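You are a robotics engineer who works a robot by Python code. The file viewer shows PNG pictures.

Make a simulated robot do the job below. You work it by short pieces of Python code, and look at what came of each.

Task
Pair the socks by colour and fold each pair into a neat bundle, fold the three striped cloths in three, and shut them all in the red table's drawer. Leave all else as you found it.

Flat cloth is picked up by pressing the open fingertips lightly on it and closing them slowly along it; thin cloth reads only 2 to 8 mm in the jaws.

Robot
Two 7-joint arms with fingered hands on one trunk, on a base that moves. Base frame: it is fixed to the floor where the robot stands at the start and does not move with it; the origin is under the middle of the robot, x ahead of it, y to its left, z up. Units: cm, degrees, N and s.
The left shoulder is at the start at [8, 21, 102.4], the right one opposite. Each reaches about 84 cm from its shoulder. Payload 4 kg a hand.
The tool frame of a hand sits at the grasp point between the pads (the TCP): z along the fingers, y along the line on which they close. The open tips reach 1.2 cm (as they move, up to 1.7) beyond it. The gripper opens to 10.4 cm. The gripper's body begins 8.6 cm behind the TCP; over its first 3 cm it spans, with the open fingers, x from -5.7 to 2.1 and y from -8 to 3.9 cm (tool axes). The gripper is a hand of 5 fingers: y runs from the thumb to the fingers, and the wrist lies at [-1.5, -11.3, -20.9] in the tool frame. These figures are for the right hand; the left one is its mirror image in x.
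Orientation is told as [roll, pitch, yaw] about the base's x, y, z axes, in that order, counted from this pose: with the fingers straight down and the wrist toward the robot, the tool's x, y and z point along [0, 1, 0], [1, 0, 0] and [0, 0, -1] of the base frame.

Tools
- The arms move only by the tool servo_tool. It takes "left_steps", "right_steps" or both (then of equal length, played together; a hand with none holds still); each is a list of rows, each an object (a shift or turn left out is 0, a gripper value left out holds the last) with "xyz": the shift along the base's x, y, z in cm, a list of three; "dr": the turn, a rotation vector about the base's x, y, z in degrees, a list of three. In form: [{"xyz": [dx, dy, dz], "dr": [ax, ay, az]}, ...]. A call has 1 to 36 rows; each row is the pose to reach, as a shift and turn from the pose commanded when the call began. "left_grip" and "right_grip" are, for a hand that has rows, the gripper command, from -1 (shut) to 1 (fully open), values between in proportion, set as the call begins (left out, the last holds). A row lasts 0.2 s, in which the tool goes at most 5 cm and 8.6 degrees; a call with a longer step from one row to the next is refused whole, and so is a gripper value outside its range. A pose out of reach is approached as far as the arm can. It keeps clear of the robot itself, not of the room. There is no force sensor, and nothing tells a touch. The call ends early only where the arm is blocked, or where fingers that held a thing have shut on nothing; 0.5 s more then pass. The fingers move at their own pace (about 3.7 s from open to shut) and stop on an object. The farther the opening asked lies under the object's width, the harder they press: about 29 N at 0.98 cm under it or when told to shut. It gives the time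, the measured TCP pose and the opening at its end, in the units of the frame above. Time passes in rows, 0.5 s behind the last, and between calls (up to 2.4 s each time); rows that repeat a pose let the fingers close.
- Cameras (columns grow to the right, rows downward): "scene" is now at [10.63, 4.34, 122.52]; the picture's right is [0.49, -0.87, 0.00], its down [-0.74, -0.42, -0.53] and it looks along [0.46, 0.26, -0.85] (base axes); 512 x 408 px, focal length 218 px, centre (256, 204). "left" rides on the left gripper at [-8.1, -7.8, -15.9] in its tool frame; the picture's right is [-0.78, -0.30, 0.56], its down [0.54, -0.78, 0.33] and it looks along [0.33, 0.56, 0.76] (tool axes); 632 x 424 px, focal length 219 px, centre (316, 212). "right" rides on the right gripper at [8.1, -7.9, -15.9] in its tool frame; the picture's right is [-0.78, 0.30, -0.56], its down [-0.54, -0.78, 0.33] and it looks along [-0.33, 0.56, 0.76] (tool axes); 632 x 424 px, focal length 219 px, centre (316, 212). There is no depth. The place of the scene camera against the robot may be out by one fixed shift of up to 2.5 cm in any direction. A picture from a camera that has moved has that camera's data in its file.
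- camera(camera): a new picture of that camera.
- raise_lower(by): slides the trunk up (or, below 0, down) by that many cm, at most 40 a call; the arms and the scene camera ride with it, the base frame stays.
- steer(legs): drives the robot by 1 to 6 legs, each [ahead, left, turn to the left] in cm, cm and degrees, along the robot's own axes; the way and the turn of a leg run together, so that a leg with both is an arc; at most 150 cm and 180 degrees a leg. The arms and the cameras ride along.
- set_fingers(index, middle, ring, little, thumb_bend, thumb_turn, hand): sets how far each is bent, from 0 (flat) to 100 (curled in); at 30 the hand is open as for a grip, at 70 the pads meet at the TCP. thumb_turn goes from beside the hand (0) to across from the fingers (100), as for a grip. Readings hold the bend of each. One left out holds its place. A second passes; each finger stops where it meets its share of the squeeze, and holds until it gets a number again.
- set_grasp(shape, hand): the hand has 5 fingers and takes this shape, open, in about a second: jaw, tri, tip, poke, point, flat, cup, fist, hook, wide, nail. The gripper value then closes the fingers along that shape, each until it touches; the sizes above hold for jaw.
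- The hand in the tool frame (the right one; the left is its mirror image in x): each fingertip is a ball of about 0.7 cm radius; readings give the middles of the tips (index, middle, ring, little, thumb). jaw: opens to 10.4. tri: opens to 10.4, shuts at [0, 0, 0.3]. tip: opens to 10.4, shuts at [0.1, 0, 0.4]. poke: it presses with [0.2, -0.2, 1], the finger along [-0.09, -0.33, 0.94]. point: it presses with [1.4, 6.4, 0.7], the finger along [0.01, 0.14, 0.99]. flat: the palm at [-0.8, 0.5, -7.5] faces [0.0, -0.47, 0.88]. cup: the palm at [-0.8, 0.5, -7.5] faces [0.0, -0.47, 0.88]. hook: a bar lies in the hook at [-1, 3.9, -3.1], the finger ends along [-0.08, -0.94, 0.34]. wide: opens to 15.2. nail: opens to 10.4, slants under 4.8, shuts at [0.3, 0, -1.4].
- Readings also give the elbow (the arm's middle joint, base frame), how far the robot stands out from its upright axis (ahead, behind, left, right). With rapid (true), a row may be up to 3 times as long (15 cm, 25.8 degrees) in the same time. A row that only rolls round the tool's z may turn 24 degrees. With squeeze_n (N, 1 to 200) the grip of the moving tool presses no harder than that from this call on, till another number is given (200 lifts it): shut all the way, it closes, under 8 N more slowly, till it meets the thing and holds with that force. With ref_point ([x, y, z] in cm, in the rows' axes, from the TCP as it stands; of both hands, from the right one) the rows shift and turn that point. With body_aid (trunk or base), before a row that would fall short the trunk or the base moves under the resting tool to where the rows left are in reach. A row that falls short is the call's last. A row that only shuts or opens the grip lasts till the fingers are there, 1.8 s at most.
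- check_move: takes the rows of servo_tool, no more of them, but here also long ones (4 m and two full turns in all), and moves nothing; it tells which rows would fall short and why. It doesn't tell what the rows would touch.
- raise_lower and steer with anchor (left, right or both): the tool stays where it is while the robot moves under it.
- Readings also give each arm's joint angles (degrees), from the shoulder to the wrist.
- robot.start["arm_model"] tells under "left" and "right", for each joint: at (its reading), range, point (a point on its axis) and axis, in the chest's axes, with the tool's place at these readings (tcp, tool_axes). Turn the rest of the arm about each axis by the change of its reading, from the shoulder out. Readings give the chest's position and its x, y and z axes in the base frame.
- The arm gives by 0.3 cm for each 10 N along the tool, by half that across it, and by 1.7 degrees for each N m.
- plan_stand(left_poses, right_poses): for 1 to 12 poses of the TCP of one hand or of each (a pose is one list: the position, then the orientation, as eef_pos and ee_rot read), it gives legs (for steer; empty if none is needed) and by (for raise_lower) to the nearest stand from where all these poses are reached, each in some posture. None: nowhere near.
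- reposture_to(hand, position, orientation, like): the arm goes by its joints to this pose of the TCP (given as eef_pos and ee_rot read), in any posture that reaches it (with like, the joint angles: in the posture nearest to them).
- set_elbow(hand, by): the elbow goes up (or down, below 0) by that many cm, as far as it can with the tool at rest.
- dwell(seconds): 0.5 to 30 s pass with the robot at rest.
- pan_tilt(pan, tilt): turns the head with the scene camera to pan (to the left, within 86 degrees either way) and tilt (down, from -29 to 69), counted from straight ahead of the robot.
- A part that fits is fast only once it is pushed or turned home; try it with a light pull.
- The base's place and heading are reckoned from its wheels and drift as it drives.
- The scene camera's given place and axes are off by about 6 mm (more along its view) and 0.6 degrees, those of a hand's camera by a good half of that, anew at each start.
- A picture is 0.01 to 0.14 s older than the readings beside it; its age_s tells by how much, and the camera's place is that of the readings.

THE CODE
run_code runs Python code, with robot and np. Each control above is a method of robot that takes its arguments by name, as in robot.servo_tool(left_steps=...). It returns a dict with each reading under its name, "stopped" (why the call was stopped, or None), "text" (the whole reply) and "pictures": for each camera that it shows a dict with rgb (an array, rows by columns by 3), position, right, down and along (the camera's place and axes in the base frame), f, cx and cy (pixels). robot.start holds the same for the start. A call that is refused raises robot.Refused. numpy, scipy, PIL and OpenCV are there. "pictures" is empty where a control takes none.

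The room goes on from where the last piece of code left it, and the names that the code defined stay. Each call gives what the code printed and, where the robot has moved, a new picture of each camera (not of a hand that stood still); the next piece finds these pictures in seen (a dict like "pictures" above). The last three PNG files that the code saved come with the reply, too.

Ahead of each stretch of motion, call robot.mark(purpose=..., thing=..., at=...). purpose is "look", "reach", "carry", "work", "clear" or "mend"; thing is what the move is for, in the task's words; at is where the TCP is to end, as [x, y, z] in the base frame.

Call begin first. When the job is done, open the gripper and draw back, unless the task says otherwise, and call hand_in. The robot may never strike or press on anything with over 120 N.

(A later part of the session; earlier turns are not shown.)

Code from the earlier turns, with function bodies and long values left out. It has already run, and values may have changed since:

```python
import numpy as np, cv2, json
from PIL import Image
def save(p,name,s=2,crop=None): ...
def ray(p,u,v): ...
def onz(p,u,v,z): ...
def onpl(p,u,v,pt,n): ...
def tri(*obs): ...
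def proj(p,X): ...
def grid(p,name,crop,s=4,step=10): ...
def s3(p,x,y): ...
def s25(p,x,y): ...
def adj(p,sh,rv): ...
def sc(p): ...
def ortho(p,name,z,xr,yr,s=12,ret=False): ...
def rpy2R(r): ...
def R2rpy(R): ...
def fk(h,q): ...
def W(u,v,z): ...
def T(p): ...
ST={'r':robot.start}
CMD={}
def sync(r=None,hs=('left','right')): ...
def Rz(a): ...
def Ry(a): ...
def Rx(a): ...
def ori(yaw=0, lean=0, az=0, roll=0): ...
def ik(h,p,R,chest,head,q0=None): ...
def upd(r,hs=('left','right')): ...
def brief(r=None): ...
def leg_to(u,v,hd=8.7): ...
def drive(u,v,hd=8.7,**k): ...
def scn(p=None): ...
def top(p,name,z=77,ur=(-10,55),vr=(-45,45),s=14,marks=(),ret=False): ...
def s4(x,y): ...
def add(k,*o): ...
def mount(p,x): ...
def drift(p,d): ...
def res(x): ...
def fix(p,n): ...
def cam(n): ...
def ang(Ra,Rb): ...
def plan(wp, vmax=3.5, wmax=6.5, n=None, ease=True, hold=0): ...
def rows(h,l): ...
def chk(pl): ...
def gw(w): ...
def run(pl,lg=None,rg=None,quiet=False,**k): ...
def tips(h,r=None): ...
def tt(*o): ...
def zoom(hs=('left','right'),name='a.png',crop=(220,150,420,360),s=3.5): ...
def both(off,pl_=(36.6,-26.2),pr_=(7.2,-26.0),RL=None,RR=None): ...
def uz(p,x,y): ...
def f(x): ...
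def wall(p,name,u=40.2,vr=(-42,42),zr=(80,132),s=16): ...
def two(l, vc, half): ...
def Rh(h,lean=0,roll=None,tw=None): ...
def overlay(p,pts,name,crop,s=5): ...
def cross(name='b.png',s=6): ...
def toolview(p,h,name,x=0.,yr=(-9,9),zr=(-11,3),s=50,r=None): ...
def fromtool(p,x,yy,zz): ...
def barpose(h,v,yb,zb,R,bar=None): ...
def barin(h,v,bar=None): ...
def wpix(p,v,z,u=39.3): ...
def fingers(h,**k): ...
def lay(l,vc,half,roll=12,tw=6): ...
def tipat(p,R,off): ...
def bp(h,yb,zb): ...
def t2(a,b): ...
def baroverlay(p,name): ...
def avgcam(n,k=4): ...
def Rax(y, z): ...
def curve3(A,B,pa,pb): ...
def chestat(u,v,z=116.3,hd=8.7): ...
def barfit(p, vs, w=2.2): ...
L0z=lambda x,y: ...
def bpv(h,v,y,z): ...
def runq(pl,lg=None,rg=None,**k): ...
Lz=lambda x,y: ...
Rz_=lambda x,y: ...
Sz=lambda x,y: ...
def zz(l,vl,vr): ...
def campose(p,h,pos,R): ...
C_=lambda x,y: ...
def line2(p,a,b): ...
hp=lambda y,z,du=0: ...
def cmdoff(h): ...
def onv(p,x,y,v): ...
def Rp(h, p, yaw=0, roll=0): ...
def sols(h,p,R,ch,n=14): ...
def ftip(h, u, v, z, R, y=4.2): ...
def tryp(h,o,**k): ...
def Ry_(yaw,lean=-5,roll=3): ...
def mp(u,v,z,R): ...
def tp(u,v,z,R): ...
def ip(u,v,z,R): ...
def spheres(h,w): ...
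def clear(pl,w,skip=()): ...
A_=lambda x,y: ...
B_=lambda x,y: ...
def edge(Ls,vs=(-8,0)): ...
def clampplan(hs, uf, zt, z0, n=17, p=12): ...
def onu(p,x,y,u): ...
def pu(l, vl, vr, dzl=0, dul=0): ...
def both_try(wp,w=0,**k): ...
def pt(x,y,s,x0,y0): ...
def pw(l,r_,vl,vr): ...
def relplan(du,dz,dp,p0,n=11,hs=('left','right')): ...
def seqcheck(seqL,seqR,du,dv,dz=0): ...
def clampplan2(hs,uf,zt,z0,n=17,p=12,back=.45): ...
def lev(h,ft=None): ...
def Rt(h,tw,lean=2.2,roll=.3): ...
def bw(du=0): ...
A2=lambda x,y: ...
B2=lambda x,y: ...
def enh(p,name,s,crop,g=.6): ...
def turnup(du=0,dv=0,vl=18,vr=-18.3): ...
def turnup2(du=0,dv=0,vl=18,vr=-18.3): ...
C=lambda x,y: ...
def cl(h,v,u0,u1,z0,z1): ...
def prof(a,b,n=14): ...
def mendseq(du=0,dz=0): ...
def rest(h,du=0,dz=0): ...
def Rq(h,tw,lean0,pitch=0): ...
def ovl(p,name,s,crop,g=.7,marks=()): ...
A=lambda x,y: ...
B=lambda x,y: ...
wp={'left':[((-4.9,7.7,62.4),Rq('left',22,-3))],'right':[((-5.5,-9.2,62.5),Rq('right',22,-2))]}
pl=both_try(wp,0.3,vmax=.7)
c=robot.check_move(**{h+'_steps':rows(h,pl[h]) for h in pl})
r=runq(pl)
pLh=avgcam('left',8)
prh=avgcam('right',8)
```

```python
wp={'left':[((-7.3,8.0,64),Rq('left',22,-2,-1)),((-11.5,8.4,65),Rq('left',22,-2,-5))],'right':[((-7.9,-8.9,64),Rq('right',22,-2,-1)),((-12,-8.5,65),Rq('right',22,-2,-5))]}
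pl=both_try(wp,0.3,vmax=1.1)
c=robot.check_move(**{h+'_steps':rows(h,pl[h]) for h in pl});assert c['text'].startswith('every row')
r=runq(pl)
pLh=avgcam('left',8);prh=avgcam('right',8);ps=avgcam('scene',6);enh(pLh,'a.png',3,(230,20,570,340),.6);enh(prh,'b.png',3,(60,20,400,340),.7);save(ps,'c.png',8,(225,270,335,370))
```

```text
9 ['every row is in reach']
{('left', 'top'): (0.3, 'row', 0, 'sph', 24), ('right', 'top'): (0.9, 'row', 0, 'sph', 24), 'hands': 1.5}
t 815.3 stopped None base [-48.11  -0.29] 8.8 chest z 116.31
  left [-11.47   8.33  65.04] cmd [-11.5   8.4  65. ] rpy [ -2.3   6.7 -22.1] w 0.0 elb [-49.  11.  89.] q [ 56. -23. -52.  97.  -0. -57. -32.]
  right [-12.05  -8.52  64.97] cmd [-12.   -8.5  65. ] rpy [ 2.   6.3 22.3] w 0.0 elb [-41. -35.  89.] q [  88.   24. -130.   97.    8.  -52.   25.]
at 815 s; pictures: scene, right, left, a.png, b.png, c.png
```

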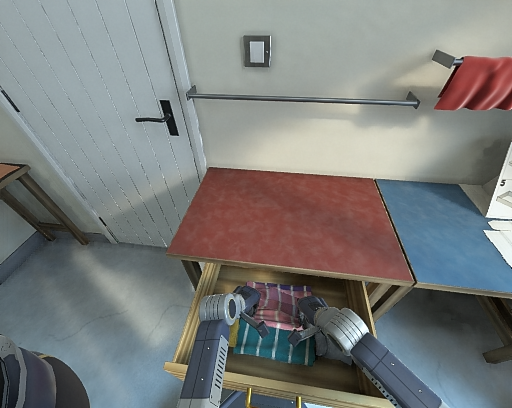

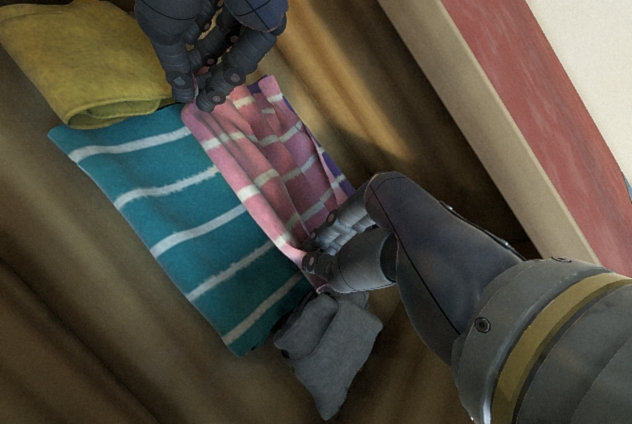

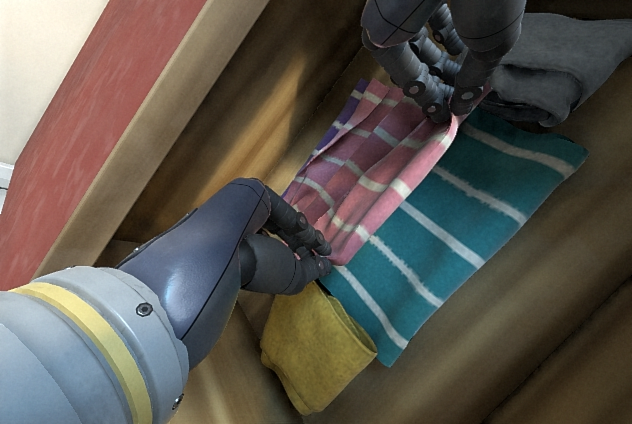

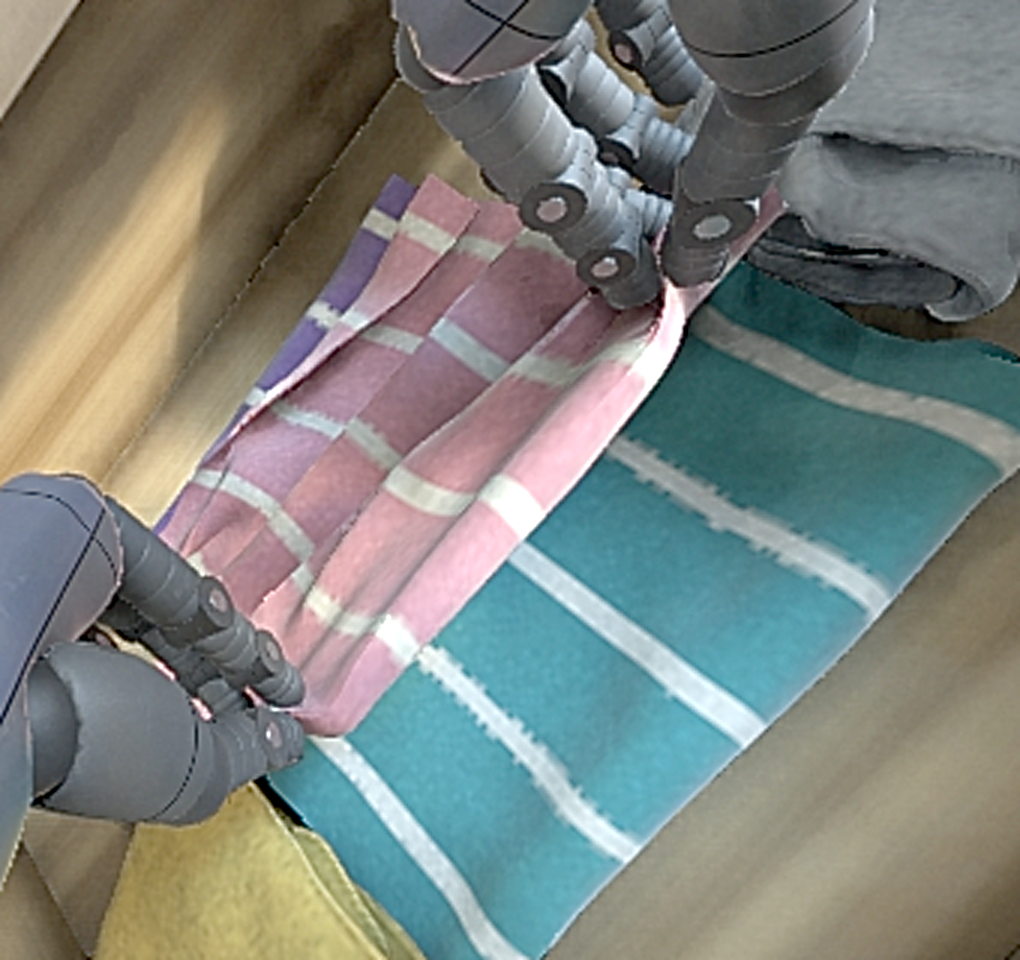

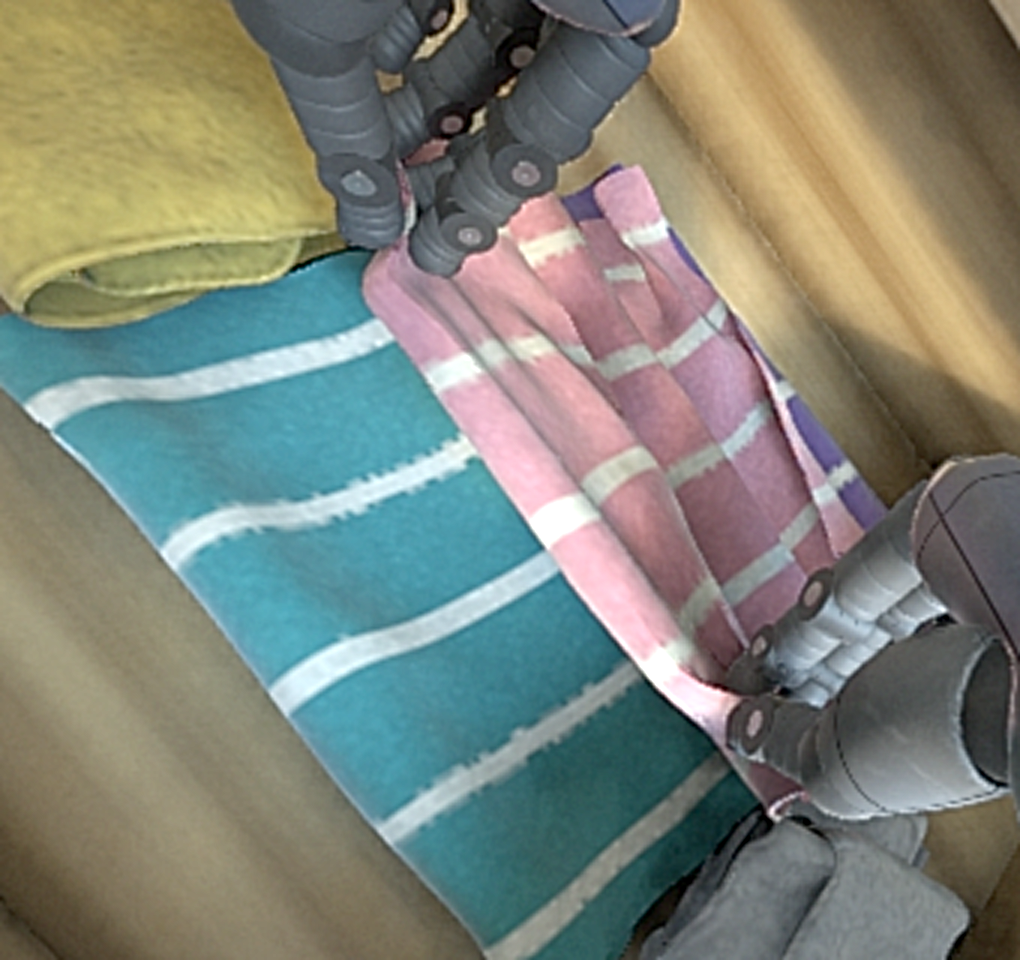

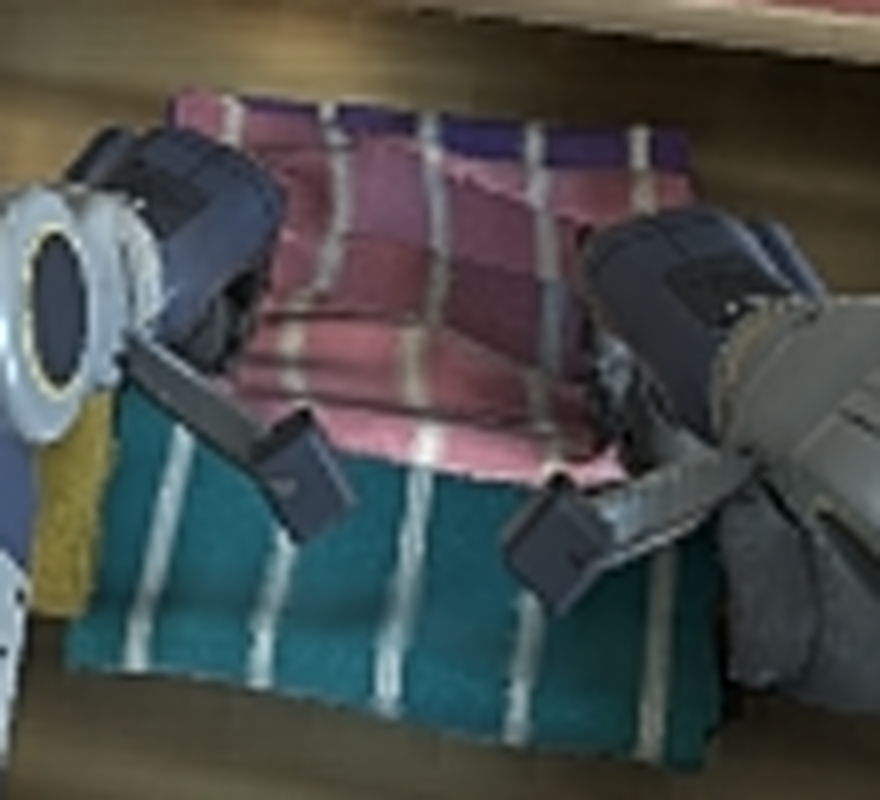

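```python
pLh=avgcam('left',14);prh=avgcam('right',14);enh(pLh,'a.png',6,(275,65,445,235),.6);enh(prh,'b.png',6,(195,60,365,240),.7)
a=top(pLh,'x.png',59.5,(-12,5),(-15,14),34,ret=True);b=top(prh,'x.png',59.5,(-12,5),(-15,14),34,ret=True)
im=np.vstack([a,b]).astype(float);im=((im/np.percentile(im,99.5)).clip(0,1)**.7*255).astype(np.uint8).copy()
for k in (0,1):
    for u in range(-10,5,2): cv2.putText(im,str(u),(2,int((5-u)*34)+k*a.shape[0]+4),0,.5,(0,255,0),1)
    for v in range(-14,14,2): cv2.putText(im,str(v),(int((14-v)*34)-8,k*a.shape[0]+14),0,.5,(0,255,0),1)
Image.fromarray(im).save('c.png');print(T(pLh['position']),T(prh['position']))
```

```text
[-19.94   3.4   82.31] [-20.55  -3.57  81.88]
at 815 s; pictures: a.png, b.png, c.png
```

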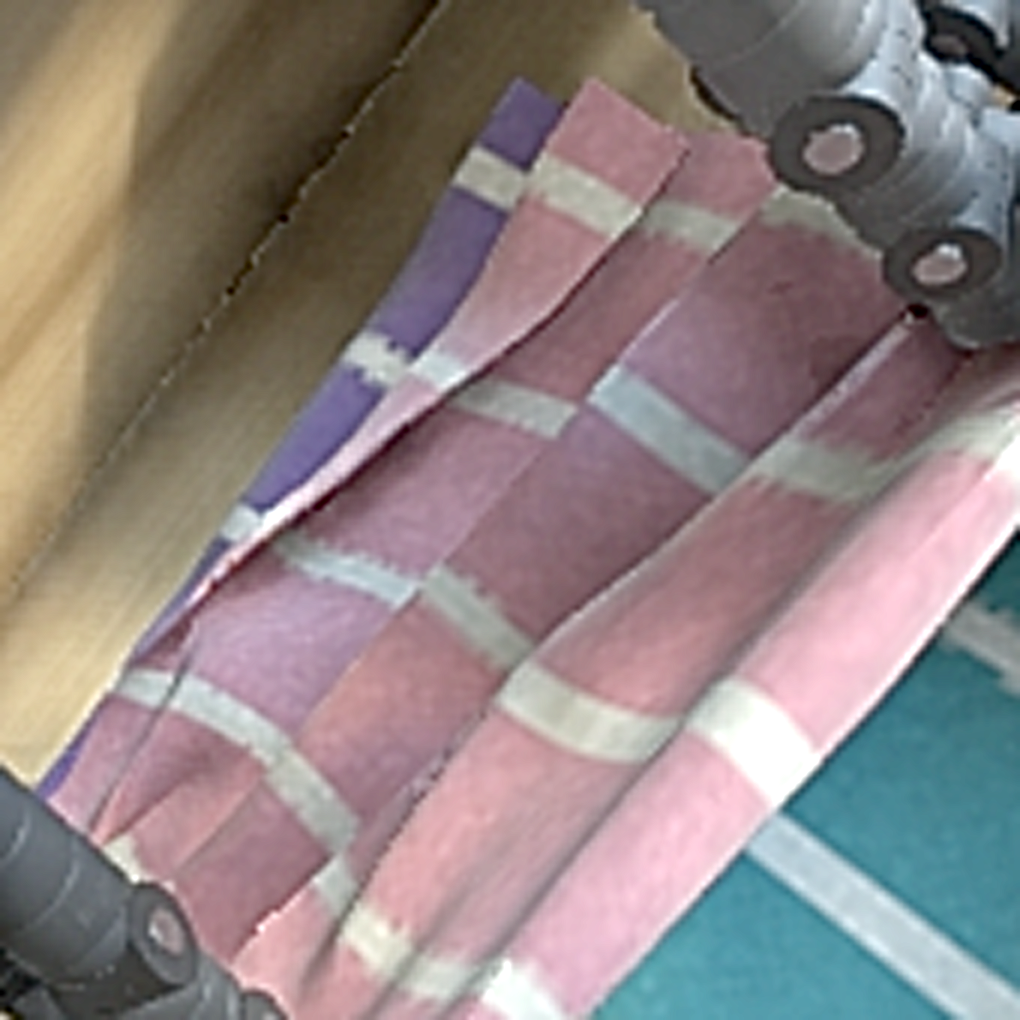

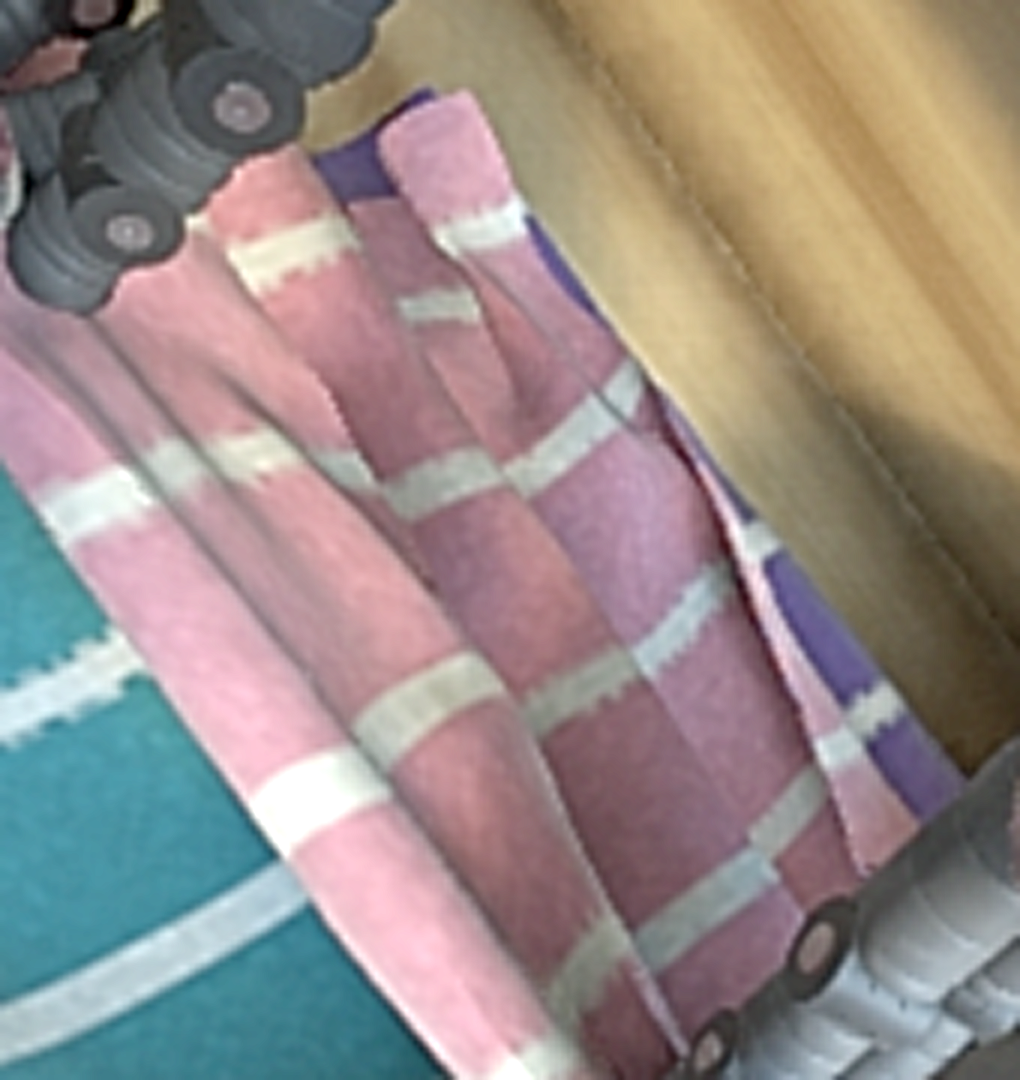

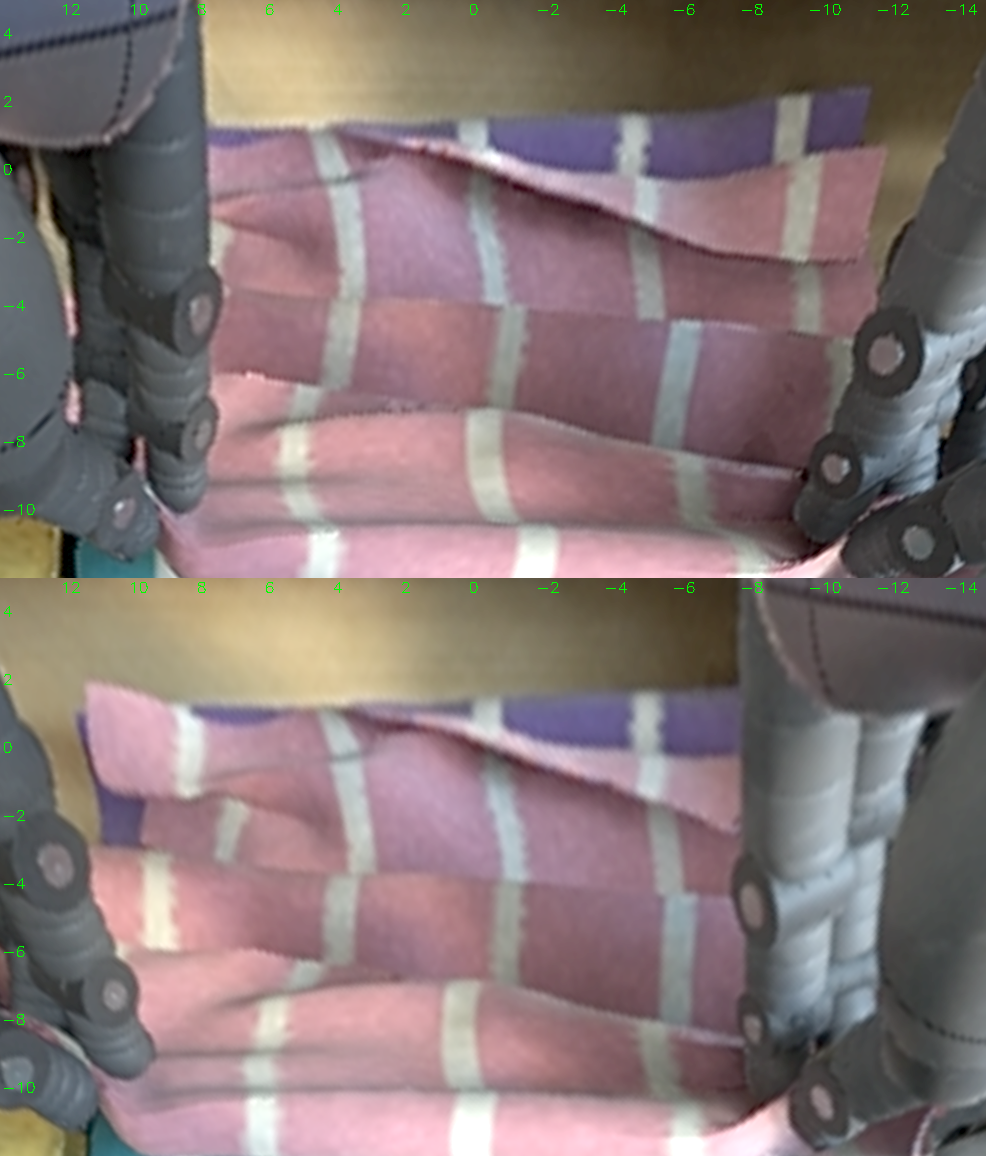

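```python
def sq(du,dz=0):
    w=[(-12,66,-5),(-13,74,0),(-12,82,5),(-11,88,8),(-16,80,5),(-22,73,0),(-19,72,0),(-14,69,0),(-10,63,0),(-9,61,0)]
    return {h:[(W(u-du,v,z-dz),Rq(h,22,-2,p)) for u,z,p in w] for h,v in (('left',8.4),('right',-8.5))}
for du,dz in ((0,0),(-8,0),(-14,0),(-18,0)):
    o=sq(du,dz);c=robot.check_move(**{h+'_steps':rows(h,l) for h,l in o.items()});print(du,dz,[x[:250] for x in c['text'].split('\n') if 'fingertips' not in x])
clear(sq(0),.3)
print([k for k in ST['r']], ST['r']['stands out'])
```

```text
0 0 ['right hand would fall short: row 6 (row 6: joint 3 at its end (1 is at the shoulder); short by 0.9 cm and 0.0 degrees; another posture of the arm reaches the last pose; with body_aid the robot looks for a place from which the rows are in reach)']
-8 0 ['every row is in reach']
-14 0 ['every row is in reach']
-18 0 ['every row is in reach']
{('left', 'panel'): (1.8, 'row', 5, 'sph', 22), ('left', 'floor'): (1.6, 'row', 9, 'sph', 5), ('right', 'panel'): (1.8, 'row', 5, 'sph', 22), ('right', 'floor'): (1.6, 'row', 9, 'sph', 5), 'hands': 1.5}
['stopped', 'text', 't', 'left_eef_pos', 'left_ee_rot', 'left_grip_width', 'left_shape', 'left_bend', 'left_fingertips', 'left_joint angles', 'left_elbow', 'right_eef_pos', 'right_ee_rot', 'right_grip_width', 'right_shape', 'right_bend', 'right_fingertips', 'right_joint angles', 'right_elbow', "left joints allow a turn about the tool's z of", "right joints allow a turn about the tool's z of", 'trunk travel left (down, up)', 'robot x, y, heading', 'stands out', 'chest position', 'chest axes', 'head pan, tilt', 'pictures'] [43.0, 27.0, 30.0, 42.0]
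at 815 s; pictures: scene
```

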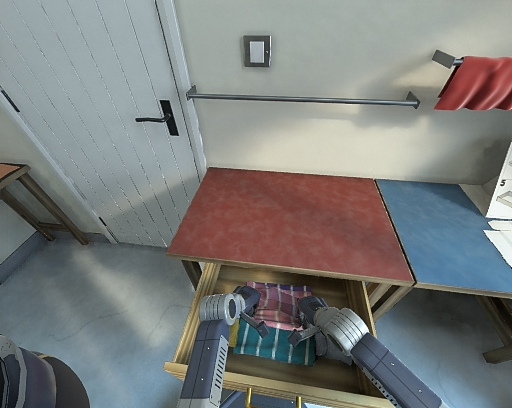

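```python
r=drive(-60,0,anchor='both');sync(r);brief(r)
d={h:cmdoff(h)[:3].mean(0) for h in ('left','right')};print(d)
pLh=avgcam('left',3);prh=avgcam('right',3);enh(pLh,'a.png',3,(230,20,570,340),.6)
```

```text
t 821.7 stopped None base [-60.19   0.22] 8.2 chest z 116.28
  left [-11.75   8.17  65.02] cmd [-11.75   8.17  65.02] rpy [ -2.4   6.5 -22.3] w 0.0 elb [-45.  30.  89.] q [ 39.  24. -74.  76.  20. -53.  11.]
  right [-12.29  -8.63  64.95] cmd [-12.29  -8.63  64.95] rpy [ 2.2  6.4 22.2] w 0.0 elb [-45. -30.  89.] q [ 42.  24. -78.  77.  20. -53.  11.]
{'left': array([-0.01, -0.06, -0.01]), 'right': array([ 0.  , -0.09,  0.04])}
at 822 s; pictures: scene, a.png
```

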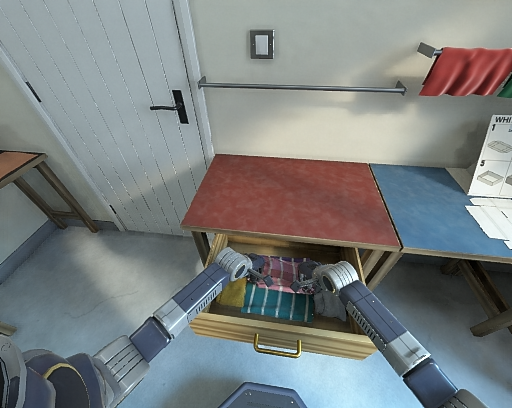

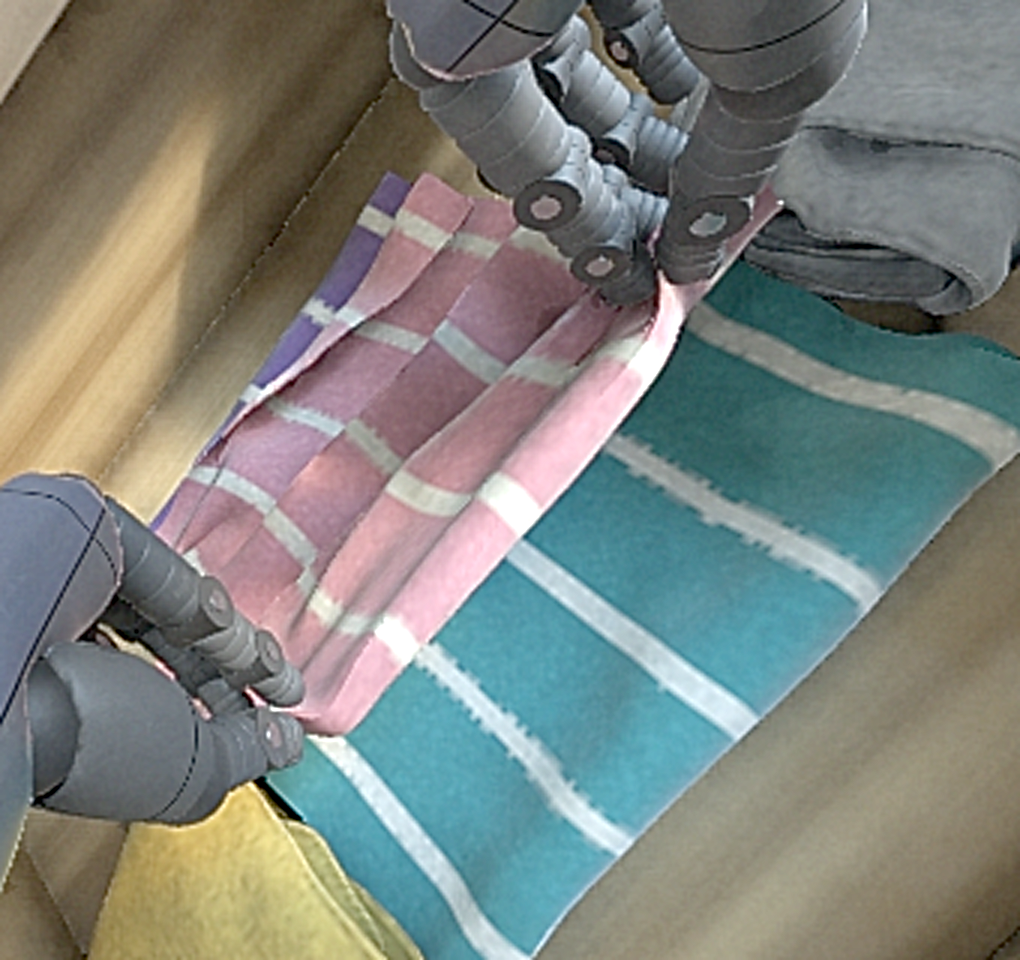

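```python
vl_,vr_=8.3,-8.7
def pq(w,dul=.4): return {'left':[((u+dul,vl_,z),Rq('left',22,-2,p)) for u,z,p in w],'right':[((u,vr_,z),Rq('right',22,-2,p)) for u,z,p in w]}
pl=both_try(pq([(-12,71,-2),(-10.8,77.5,3)]),.3,vmax=1.5)
c=robot.check_move(**{h+'_steps':rows(h,pl[h]) for h in pl});assert c['text'].startswith('every row')
r=runq(pl)
pLh=avgcam('left',6);prh=avgcam('right',6);ps=avgcam('scene',6);enh(pLh,'a.png',3,(230,20,570,340),.6);enh(prh,'b.png',3,(60,20,400,340),.7);save(ps,'c.png',8,(225,230,335,330))
```

```text
11 ['every row is in reach']
{'hands': 1.6}
t 824.3 stopped None base [-60.18   0.22] 8.2 chest z 116.3
  left [-10.33   8.23  77.52] cmd [-10.4   8.3  77.5] rpy [  0.7  -0.7 -22.1] w 0.0 elb [-44.  31.  89.] q [ 41.  27. -71.  96.  17. -68.  14.]
  right [-10.75  -8.65  77.52] cmd [-10.8  -8.7  77.5] rpy [-0.7 -0.9 22. ] w 0.0 elb [-44. -32.  90.] q [ 44.  28. -74.  97.  18. -67.  14.]
at 825 s; pictures: scene, right, left, a.png, b.png, c.png
```

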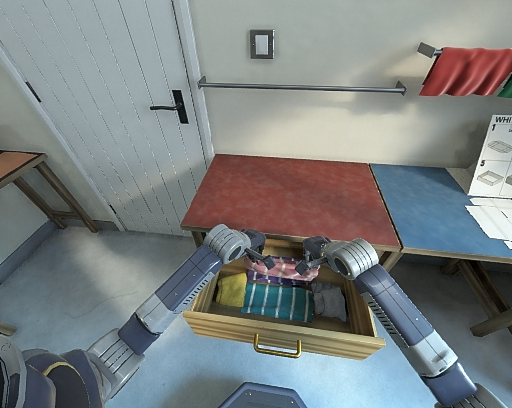

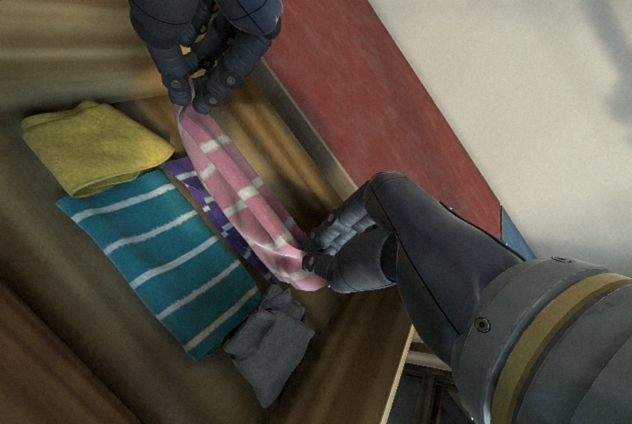

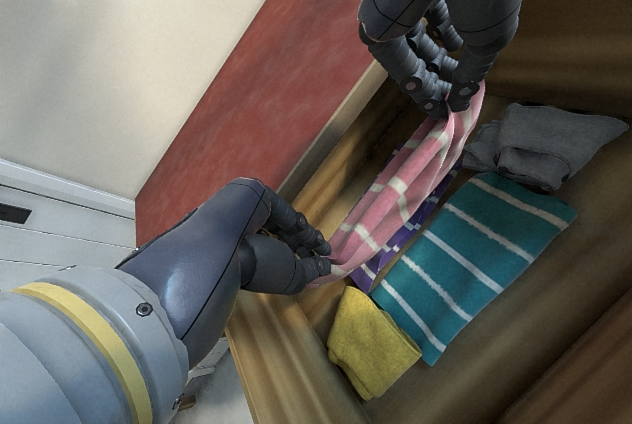

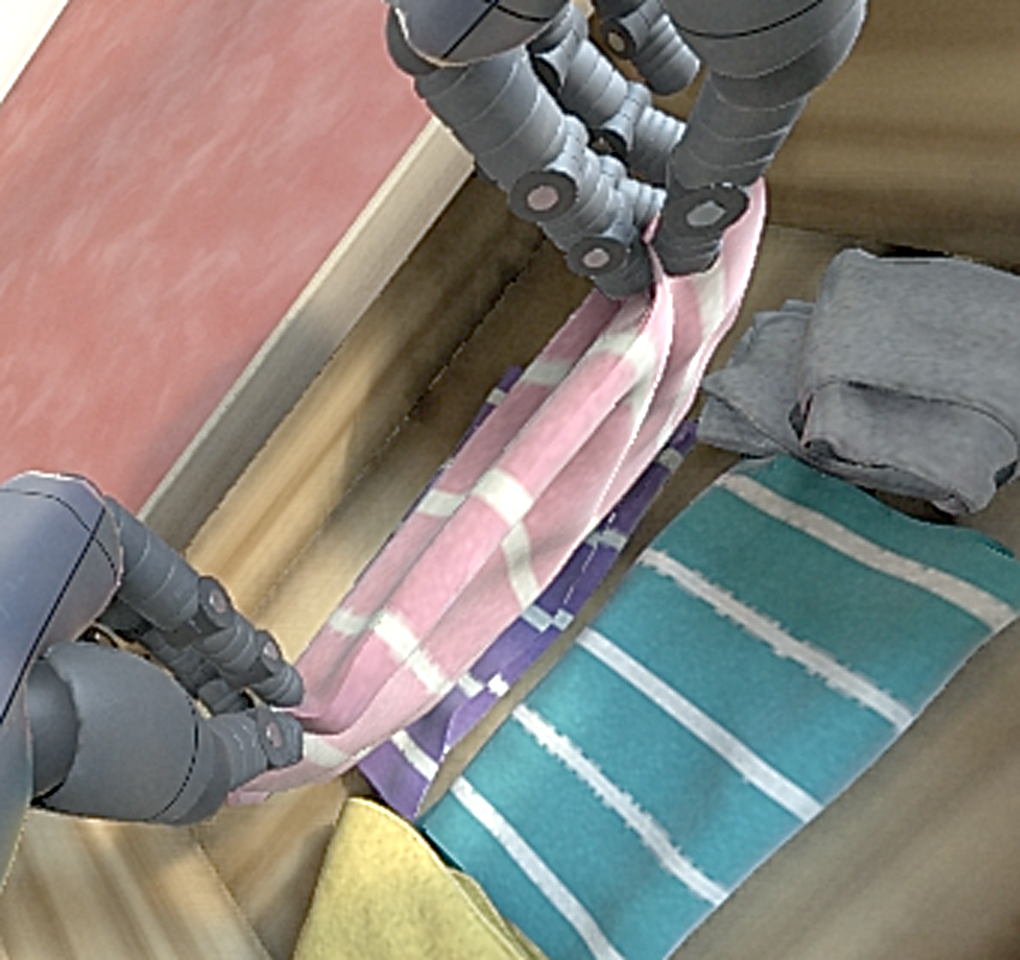

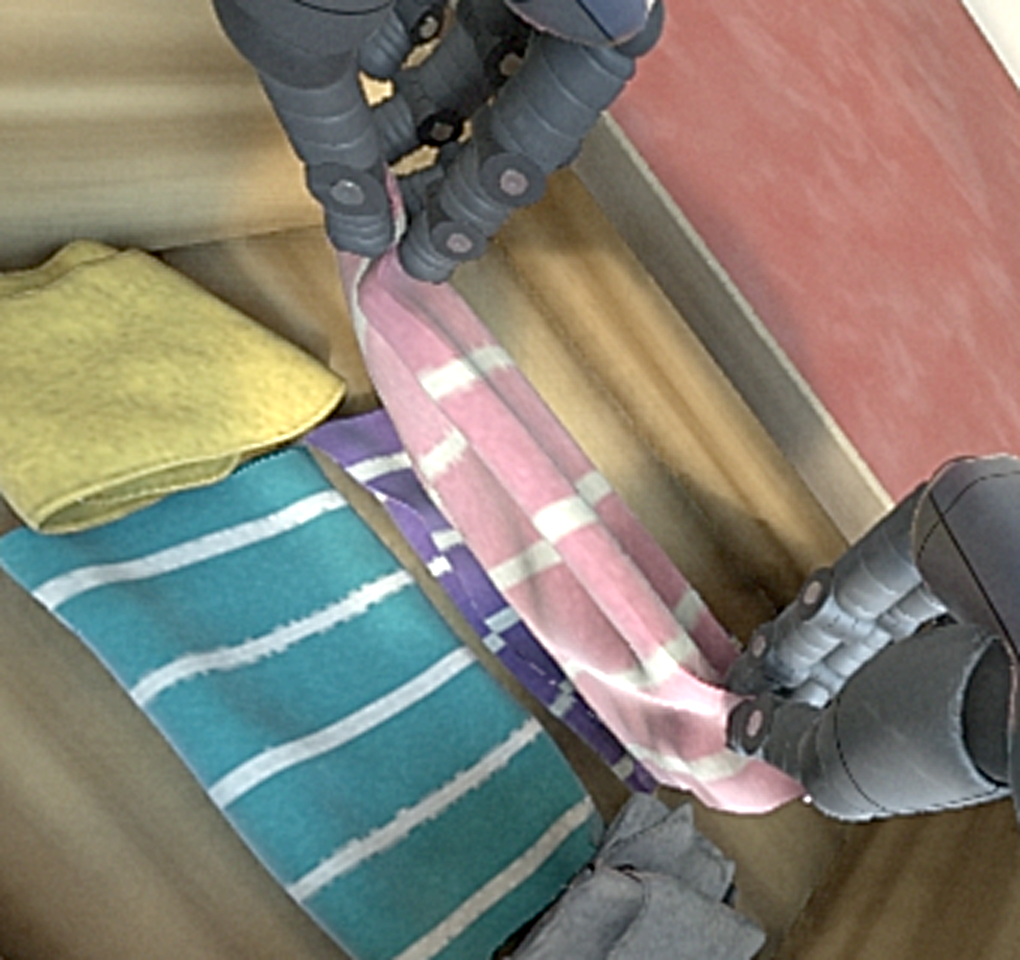

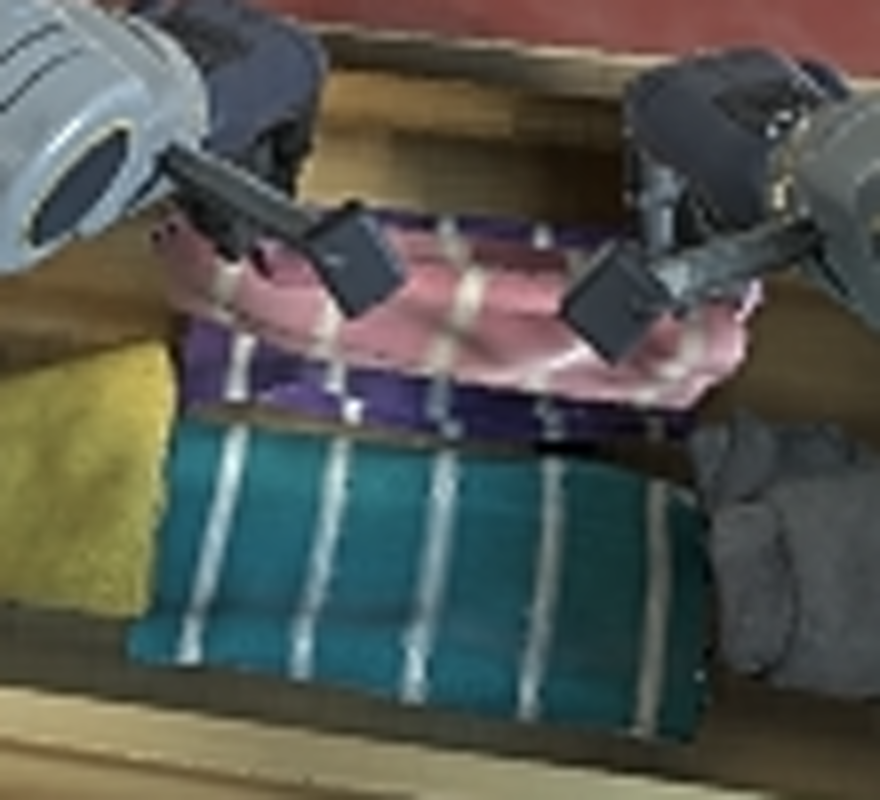

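```python
A=lambda x,y:(pLh,*pt(x,y,3,230,20));B=lambda x,y:(prh,*pt(x,y,3,60,20));C=lambda x,y:(ps,*pt(x,y,8,225,230))
for nm,o in [('s3 low LR',(A(527,600),B(495,578))),('s3 low LS',(A(527,600),C(440,375))),('s3 low RS',(B(495,578),C(440,375))),('s2 low LR',(A(442,690),B(425,470))),('s2 low RS',(B(425,470),C(330,358))),('s5 low RS',(B(635,757),C(648,400))),('s3 top LR',(A(500,495),B(563,518))),('s3 back LR',(A(420,505),B(603,478))),('s3 back LS',(A(420,505),C(455,240))),('s2 back LR',(A(332,622),B(505,350))),('purple s3',(A(562,620),B(495,645))),('purple s3 S',(A(562,620),C(450,430)))]:
    x,e=tt(*o);print(nm,x.round(1),e)
print(T(pLh['position']),T(prh['position']),T(ps['position']))
pLh=avgcam('left',12);prh=avgcam('right',12);ps=avgcam('scene',16);enh(pLh,'a.png',5,(295,70,500,295),.7);enh(prh,'b.png',5,(150,70,345,305),.8);enh(ps,'c.png',12,(238,248,328,294),.8)
```

```text
s3 low LR [-10.4   0.2  67.1] [0.04, 0.04]
s3 low LS [-8.2 -0.4 61.8] [0.05, 0.05]
s3 low RS [-11.   -0.   67.6] [0.3, 0.3]
s2 low LR [-10.1   5.2  67.5] [0.07, 0.07]
s2 low RS [-10.8   4.7  68.2] [0.47, 0.47]
s5 low RS [-9.4 -9.6 63.8] [0.05, 0.05]
s3 top LR [-11.6  -0.7  76.3] [0.05, 0.05]
s3 back LR [-7.8  0.2 73.5] [0.0, 0.0]
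s3 back LS [-6.4 -0.2 71.1] [0.26, 0.26]
s2 back LR [-8.3  5.4 74.2] [0.09, 0.09]
purple s3 [-8.2 -1.2 56.1] [0.06, 0.06]
purple s3 S [-8.1 -1.2 56.1] [0.03, 0.03]
[-21.06   3.33  93.38] [-21.47  -3.72  93.15] [-47.92   2.47 138.46]
at 825 s; pictures: a.png, b.png, c.png
```

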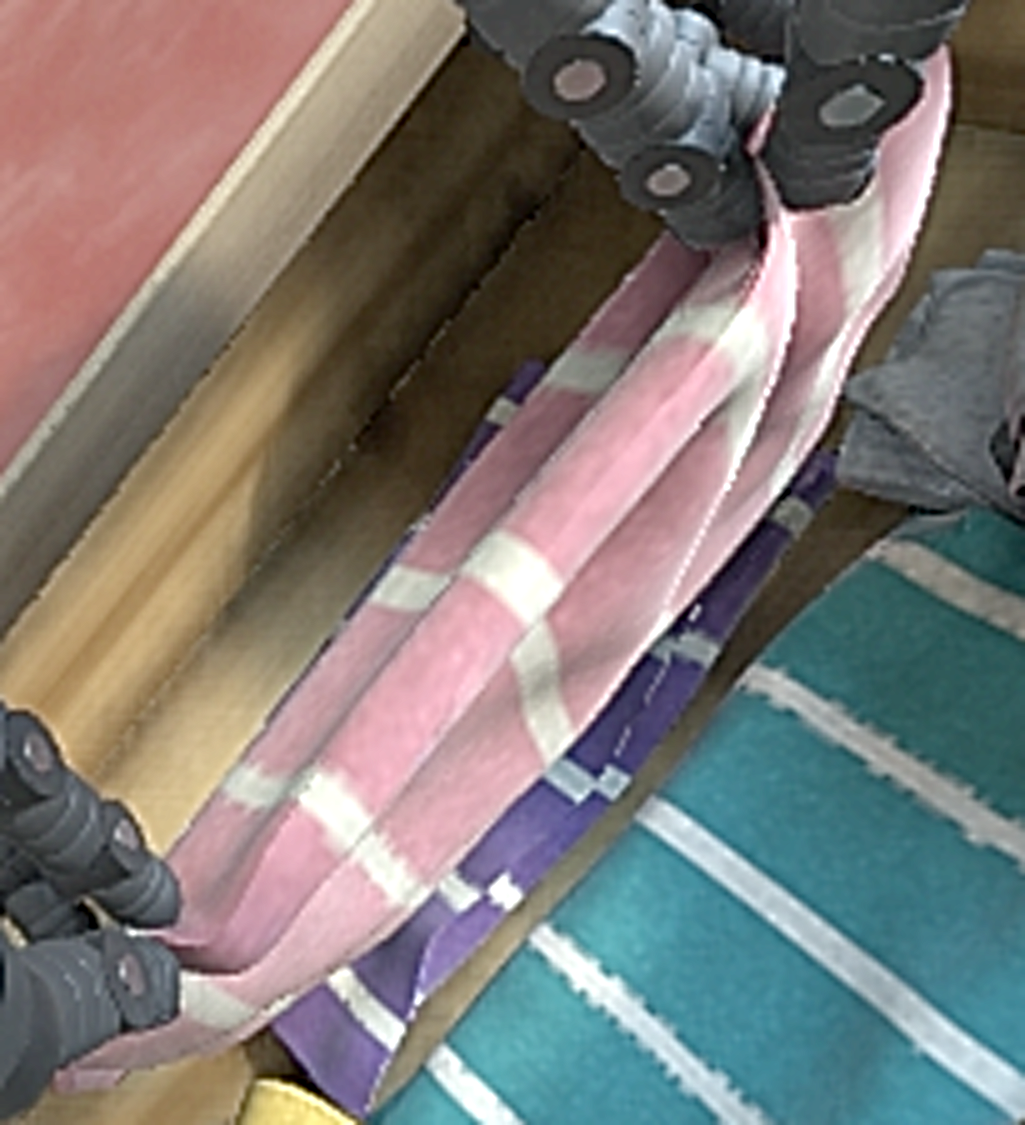

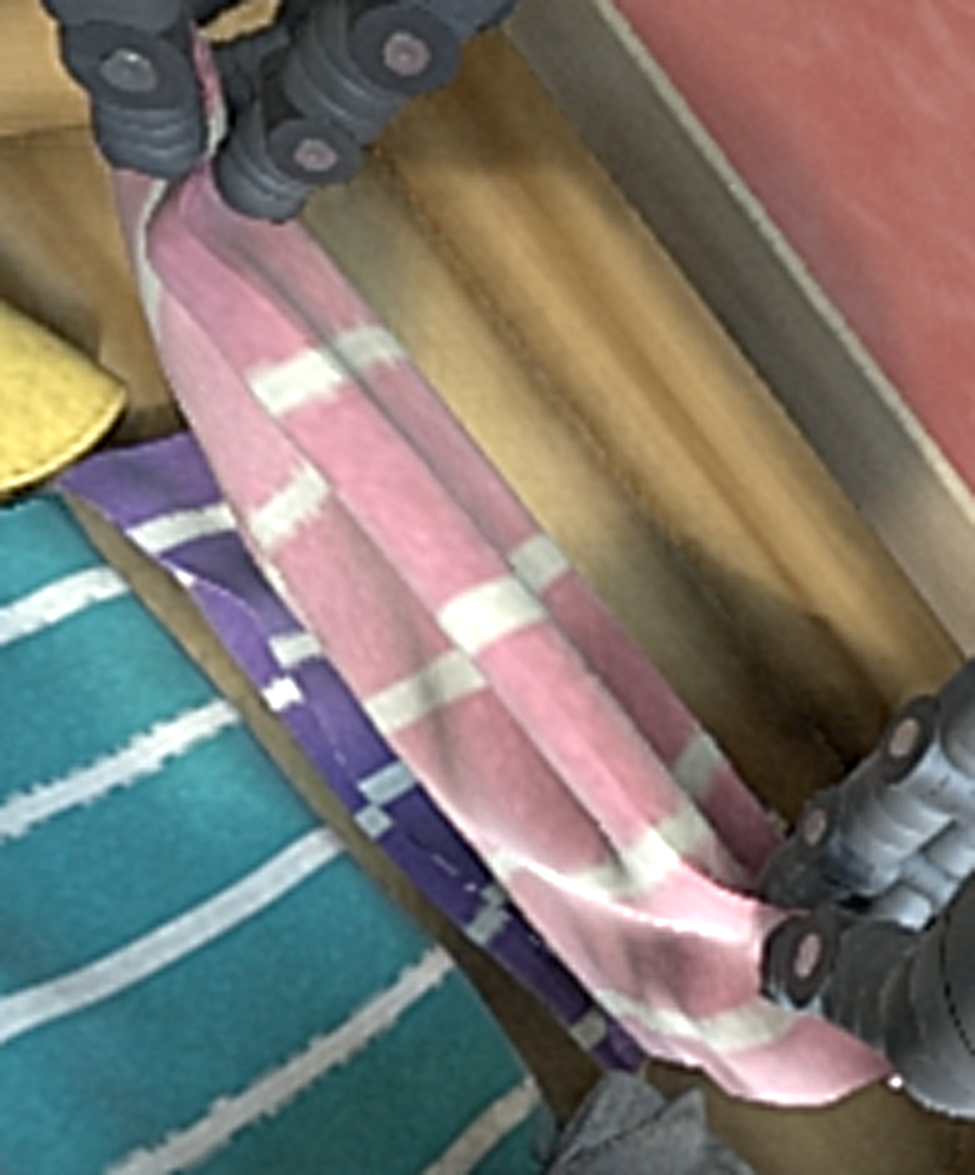

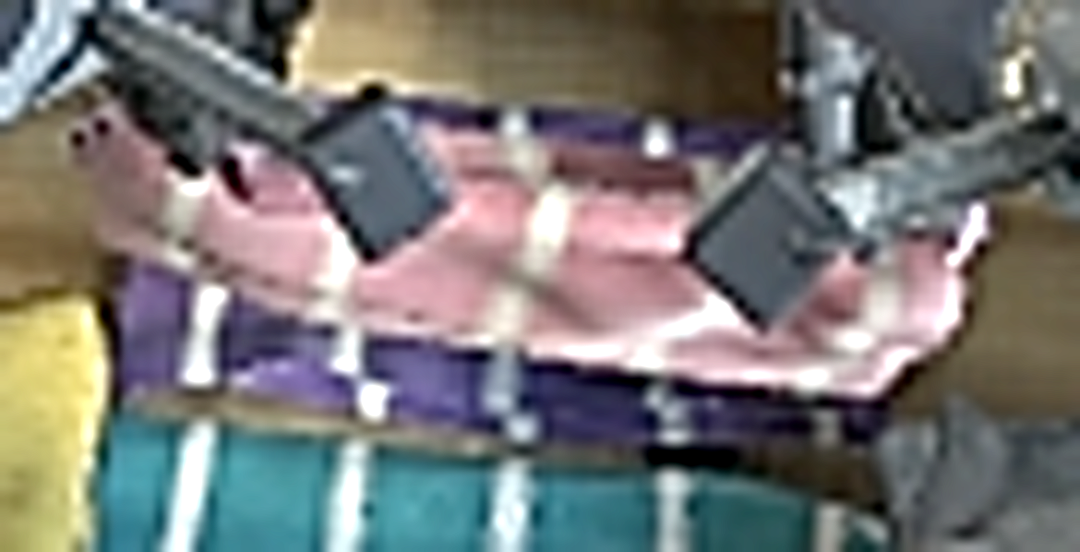

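```python
pl=both_try(pq([(-10.8,87,6)]),.3,vmax=1.6)
c=robot.check_move(**{h+'_steps':rows(h,pl[h]) for h in pl});assert c['text'].startswith('every row')
r=runq(pl)
pLh=avgcam('left',8);prh=avgcam('right',8);ps=avgcam('scene',10);enh(pLh,'a.png',4,(280,60,530,310),.7);enh(prh,'b.png',4,(110,60,360,310),.7);save(ps,'c.png',9,(225,215,335,320))
```

```text
8 ['every row is in reach']
{'hands': 1.6}
t 827.3 stopped None base [-60.18   0.22] 8.2 chest z 116.3
  left [-10.39   8.28  86.97] cmd [-10.4   8.3  87. ] rpy [  1.9  -3.5 -22. ] w 0.0 elb [-40.  33.  92.] q [ 36.  37. -65. 107.  22. -81.  19.]
  right [-10.74  -8.66  87.07] cmd [-10.8  -8.7  87. ] rpy [-1.9 -3.4 22.1] w 0.0 elb [-40. -33.  92.] q [ 38.  38. -67. 108.  23. -80.  20.]
at 828 s; pictures: scene, right, left, a.png, b.png, c.png
```

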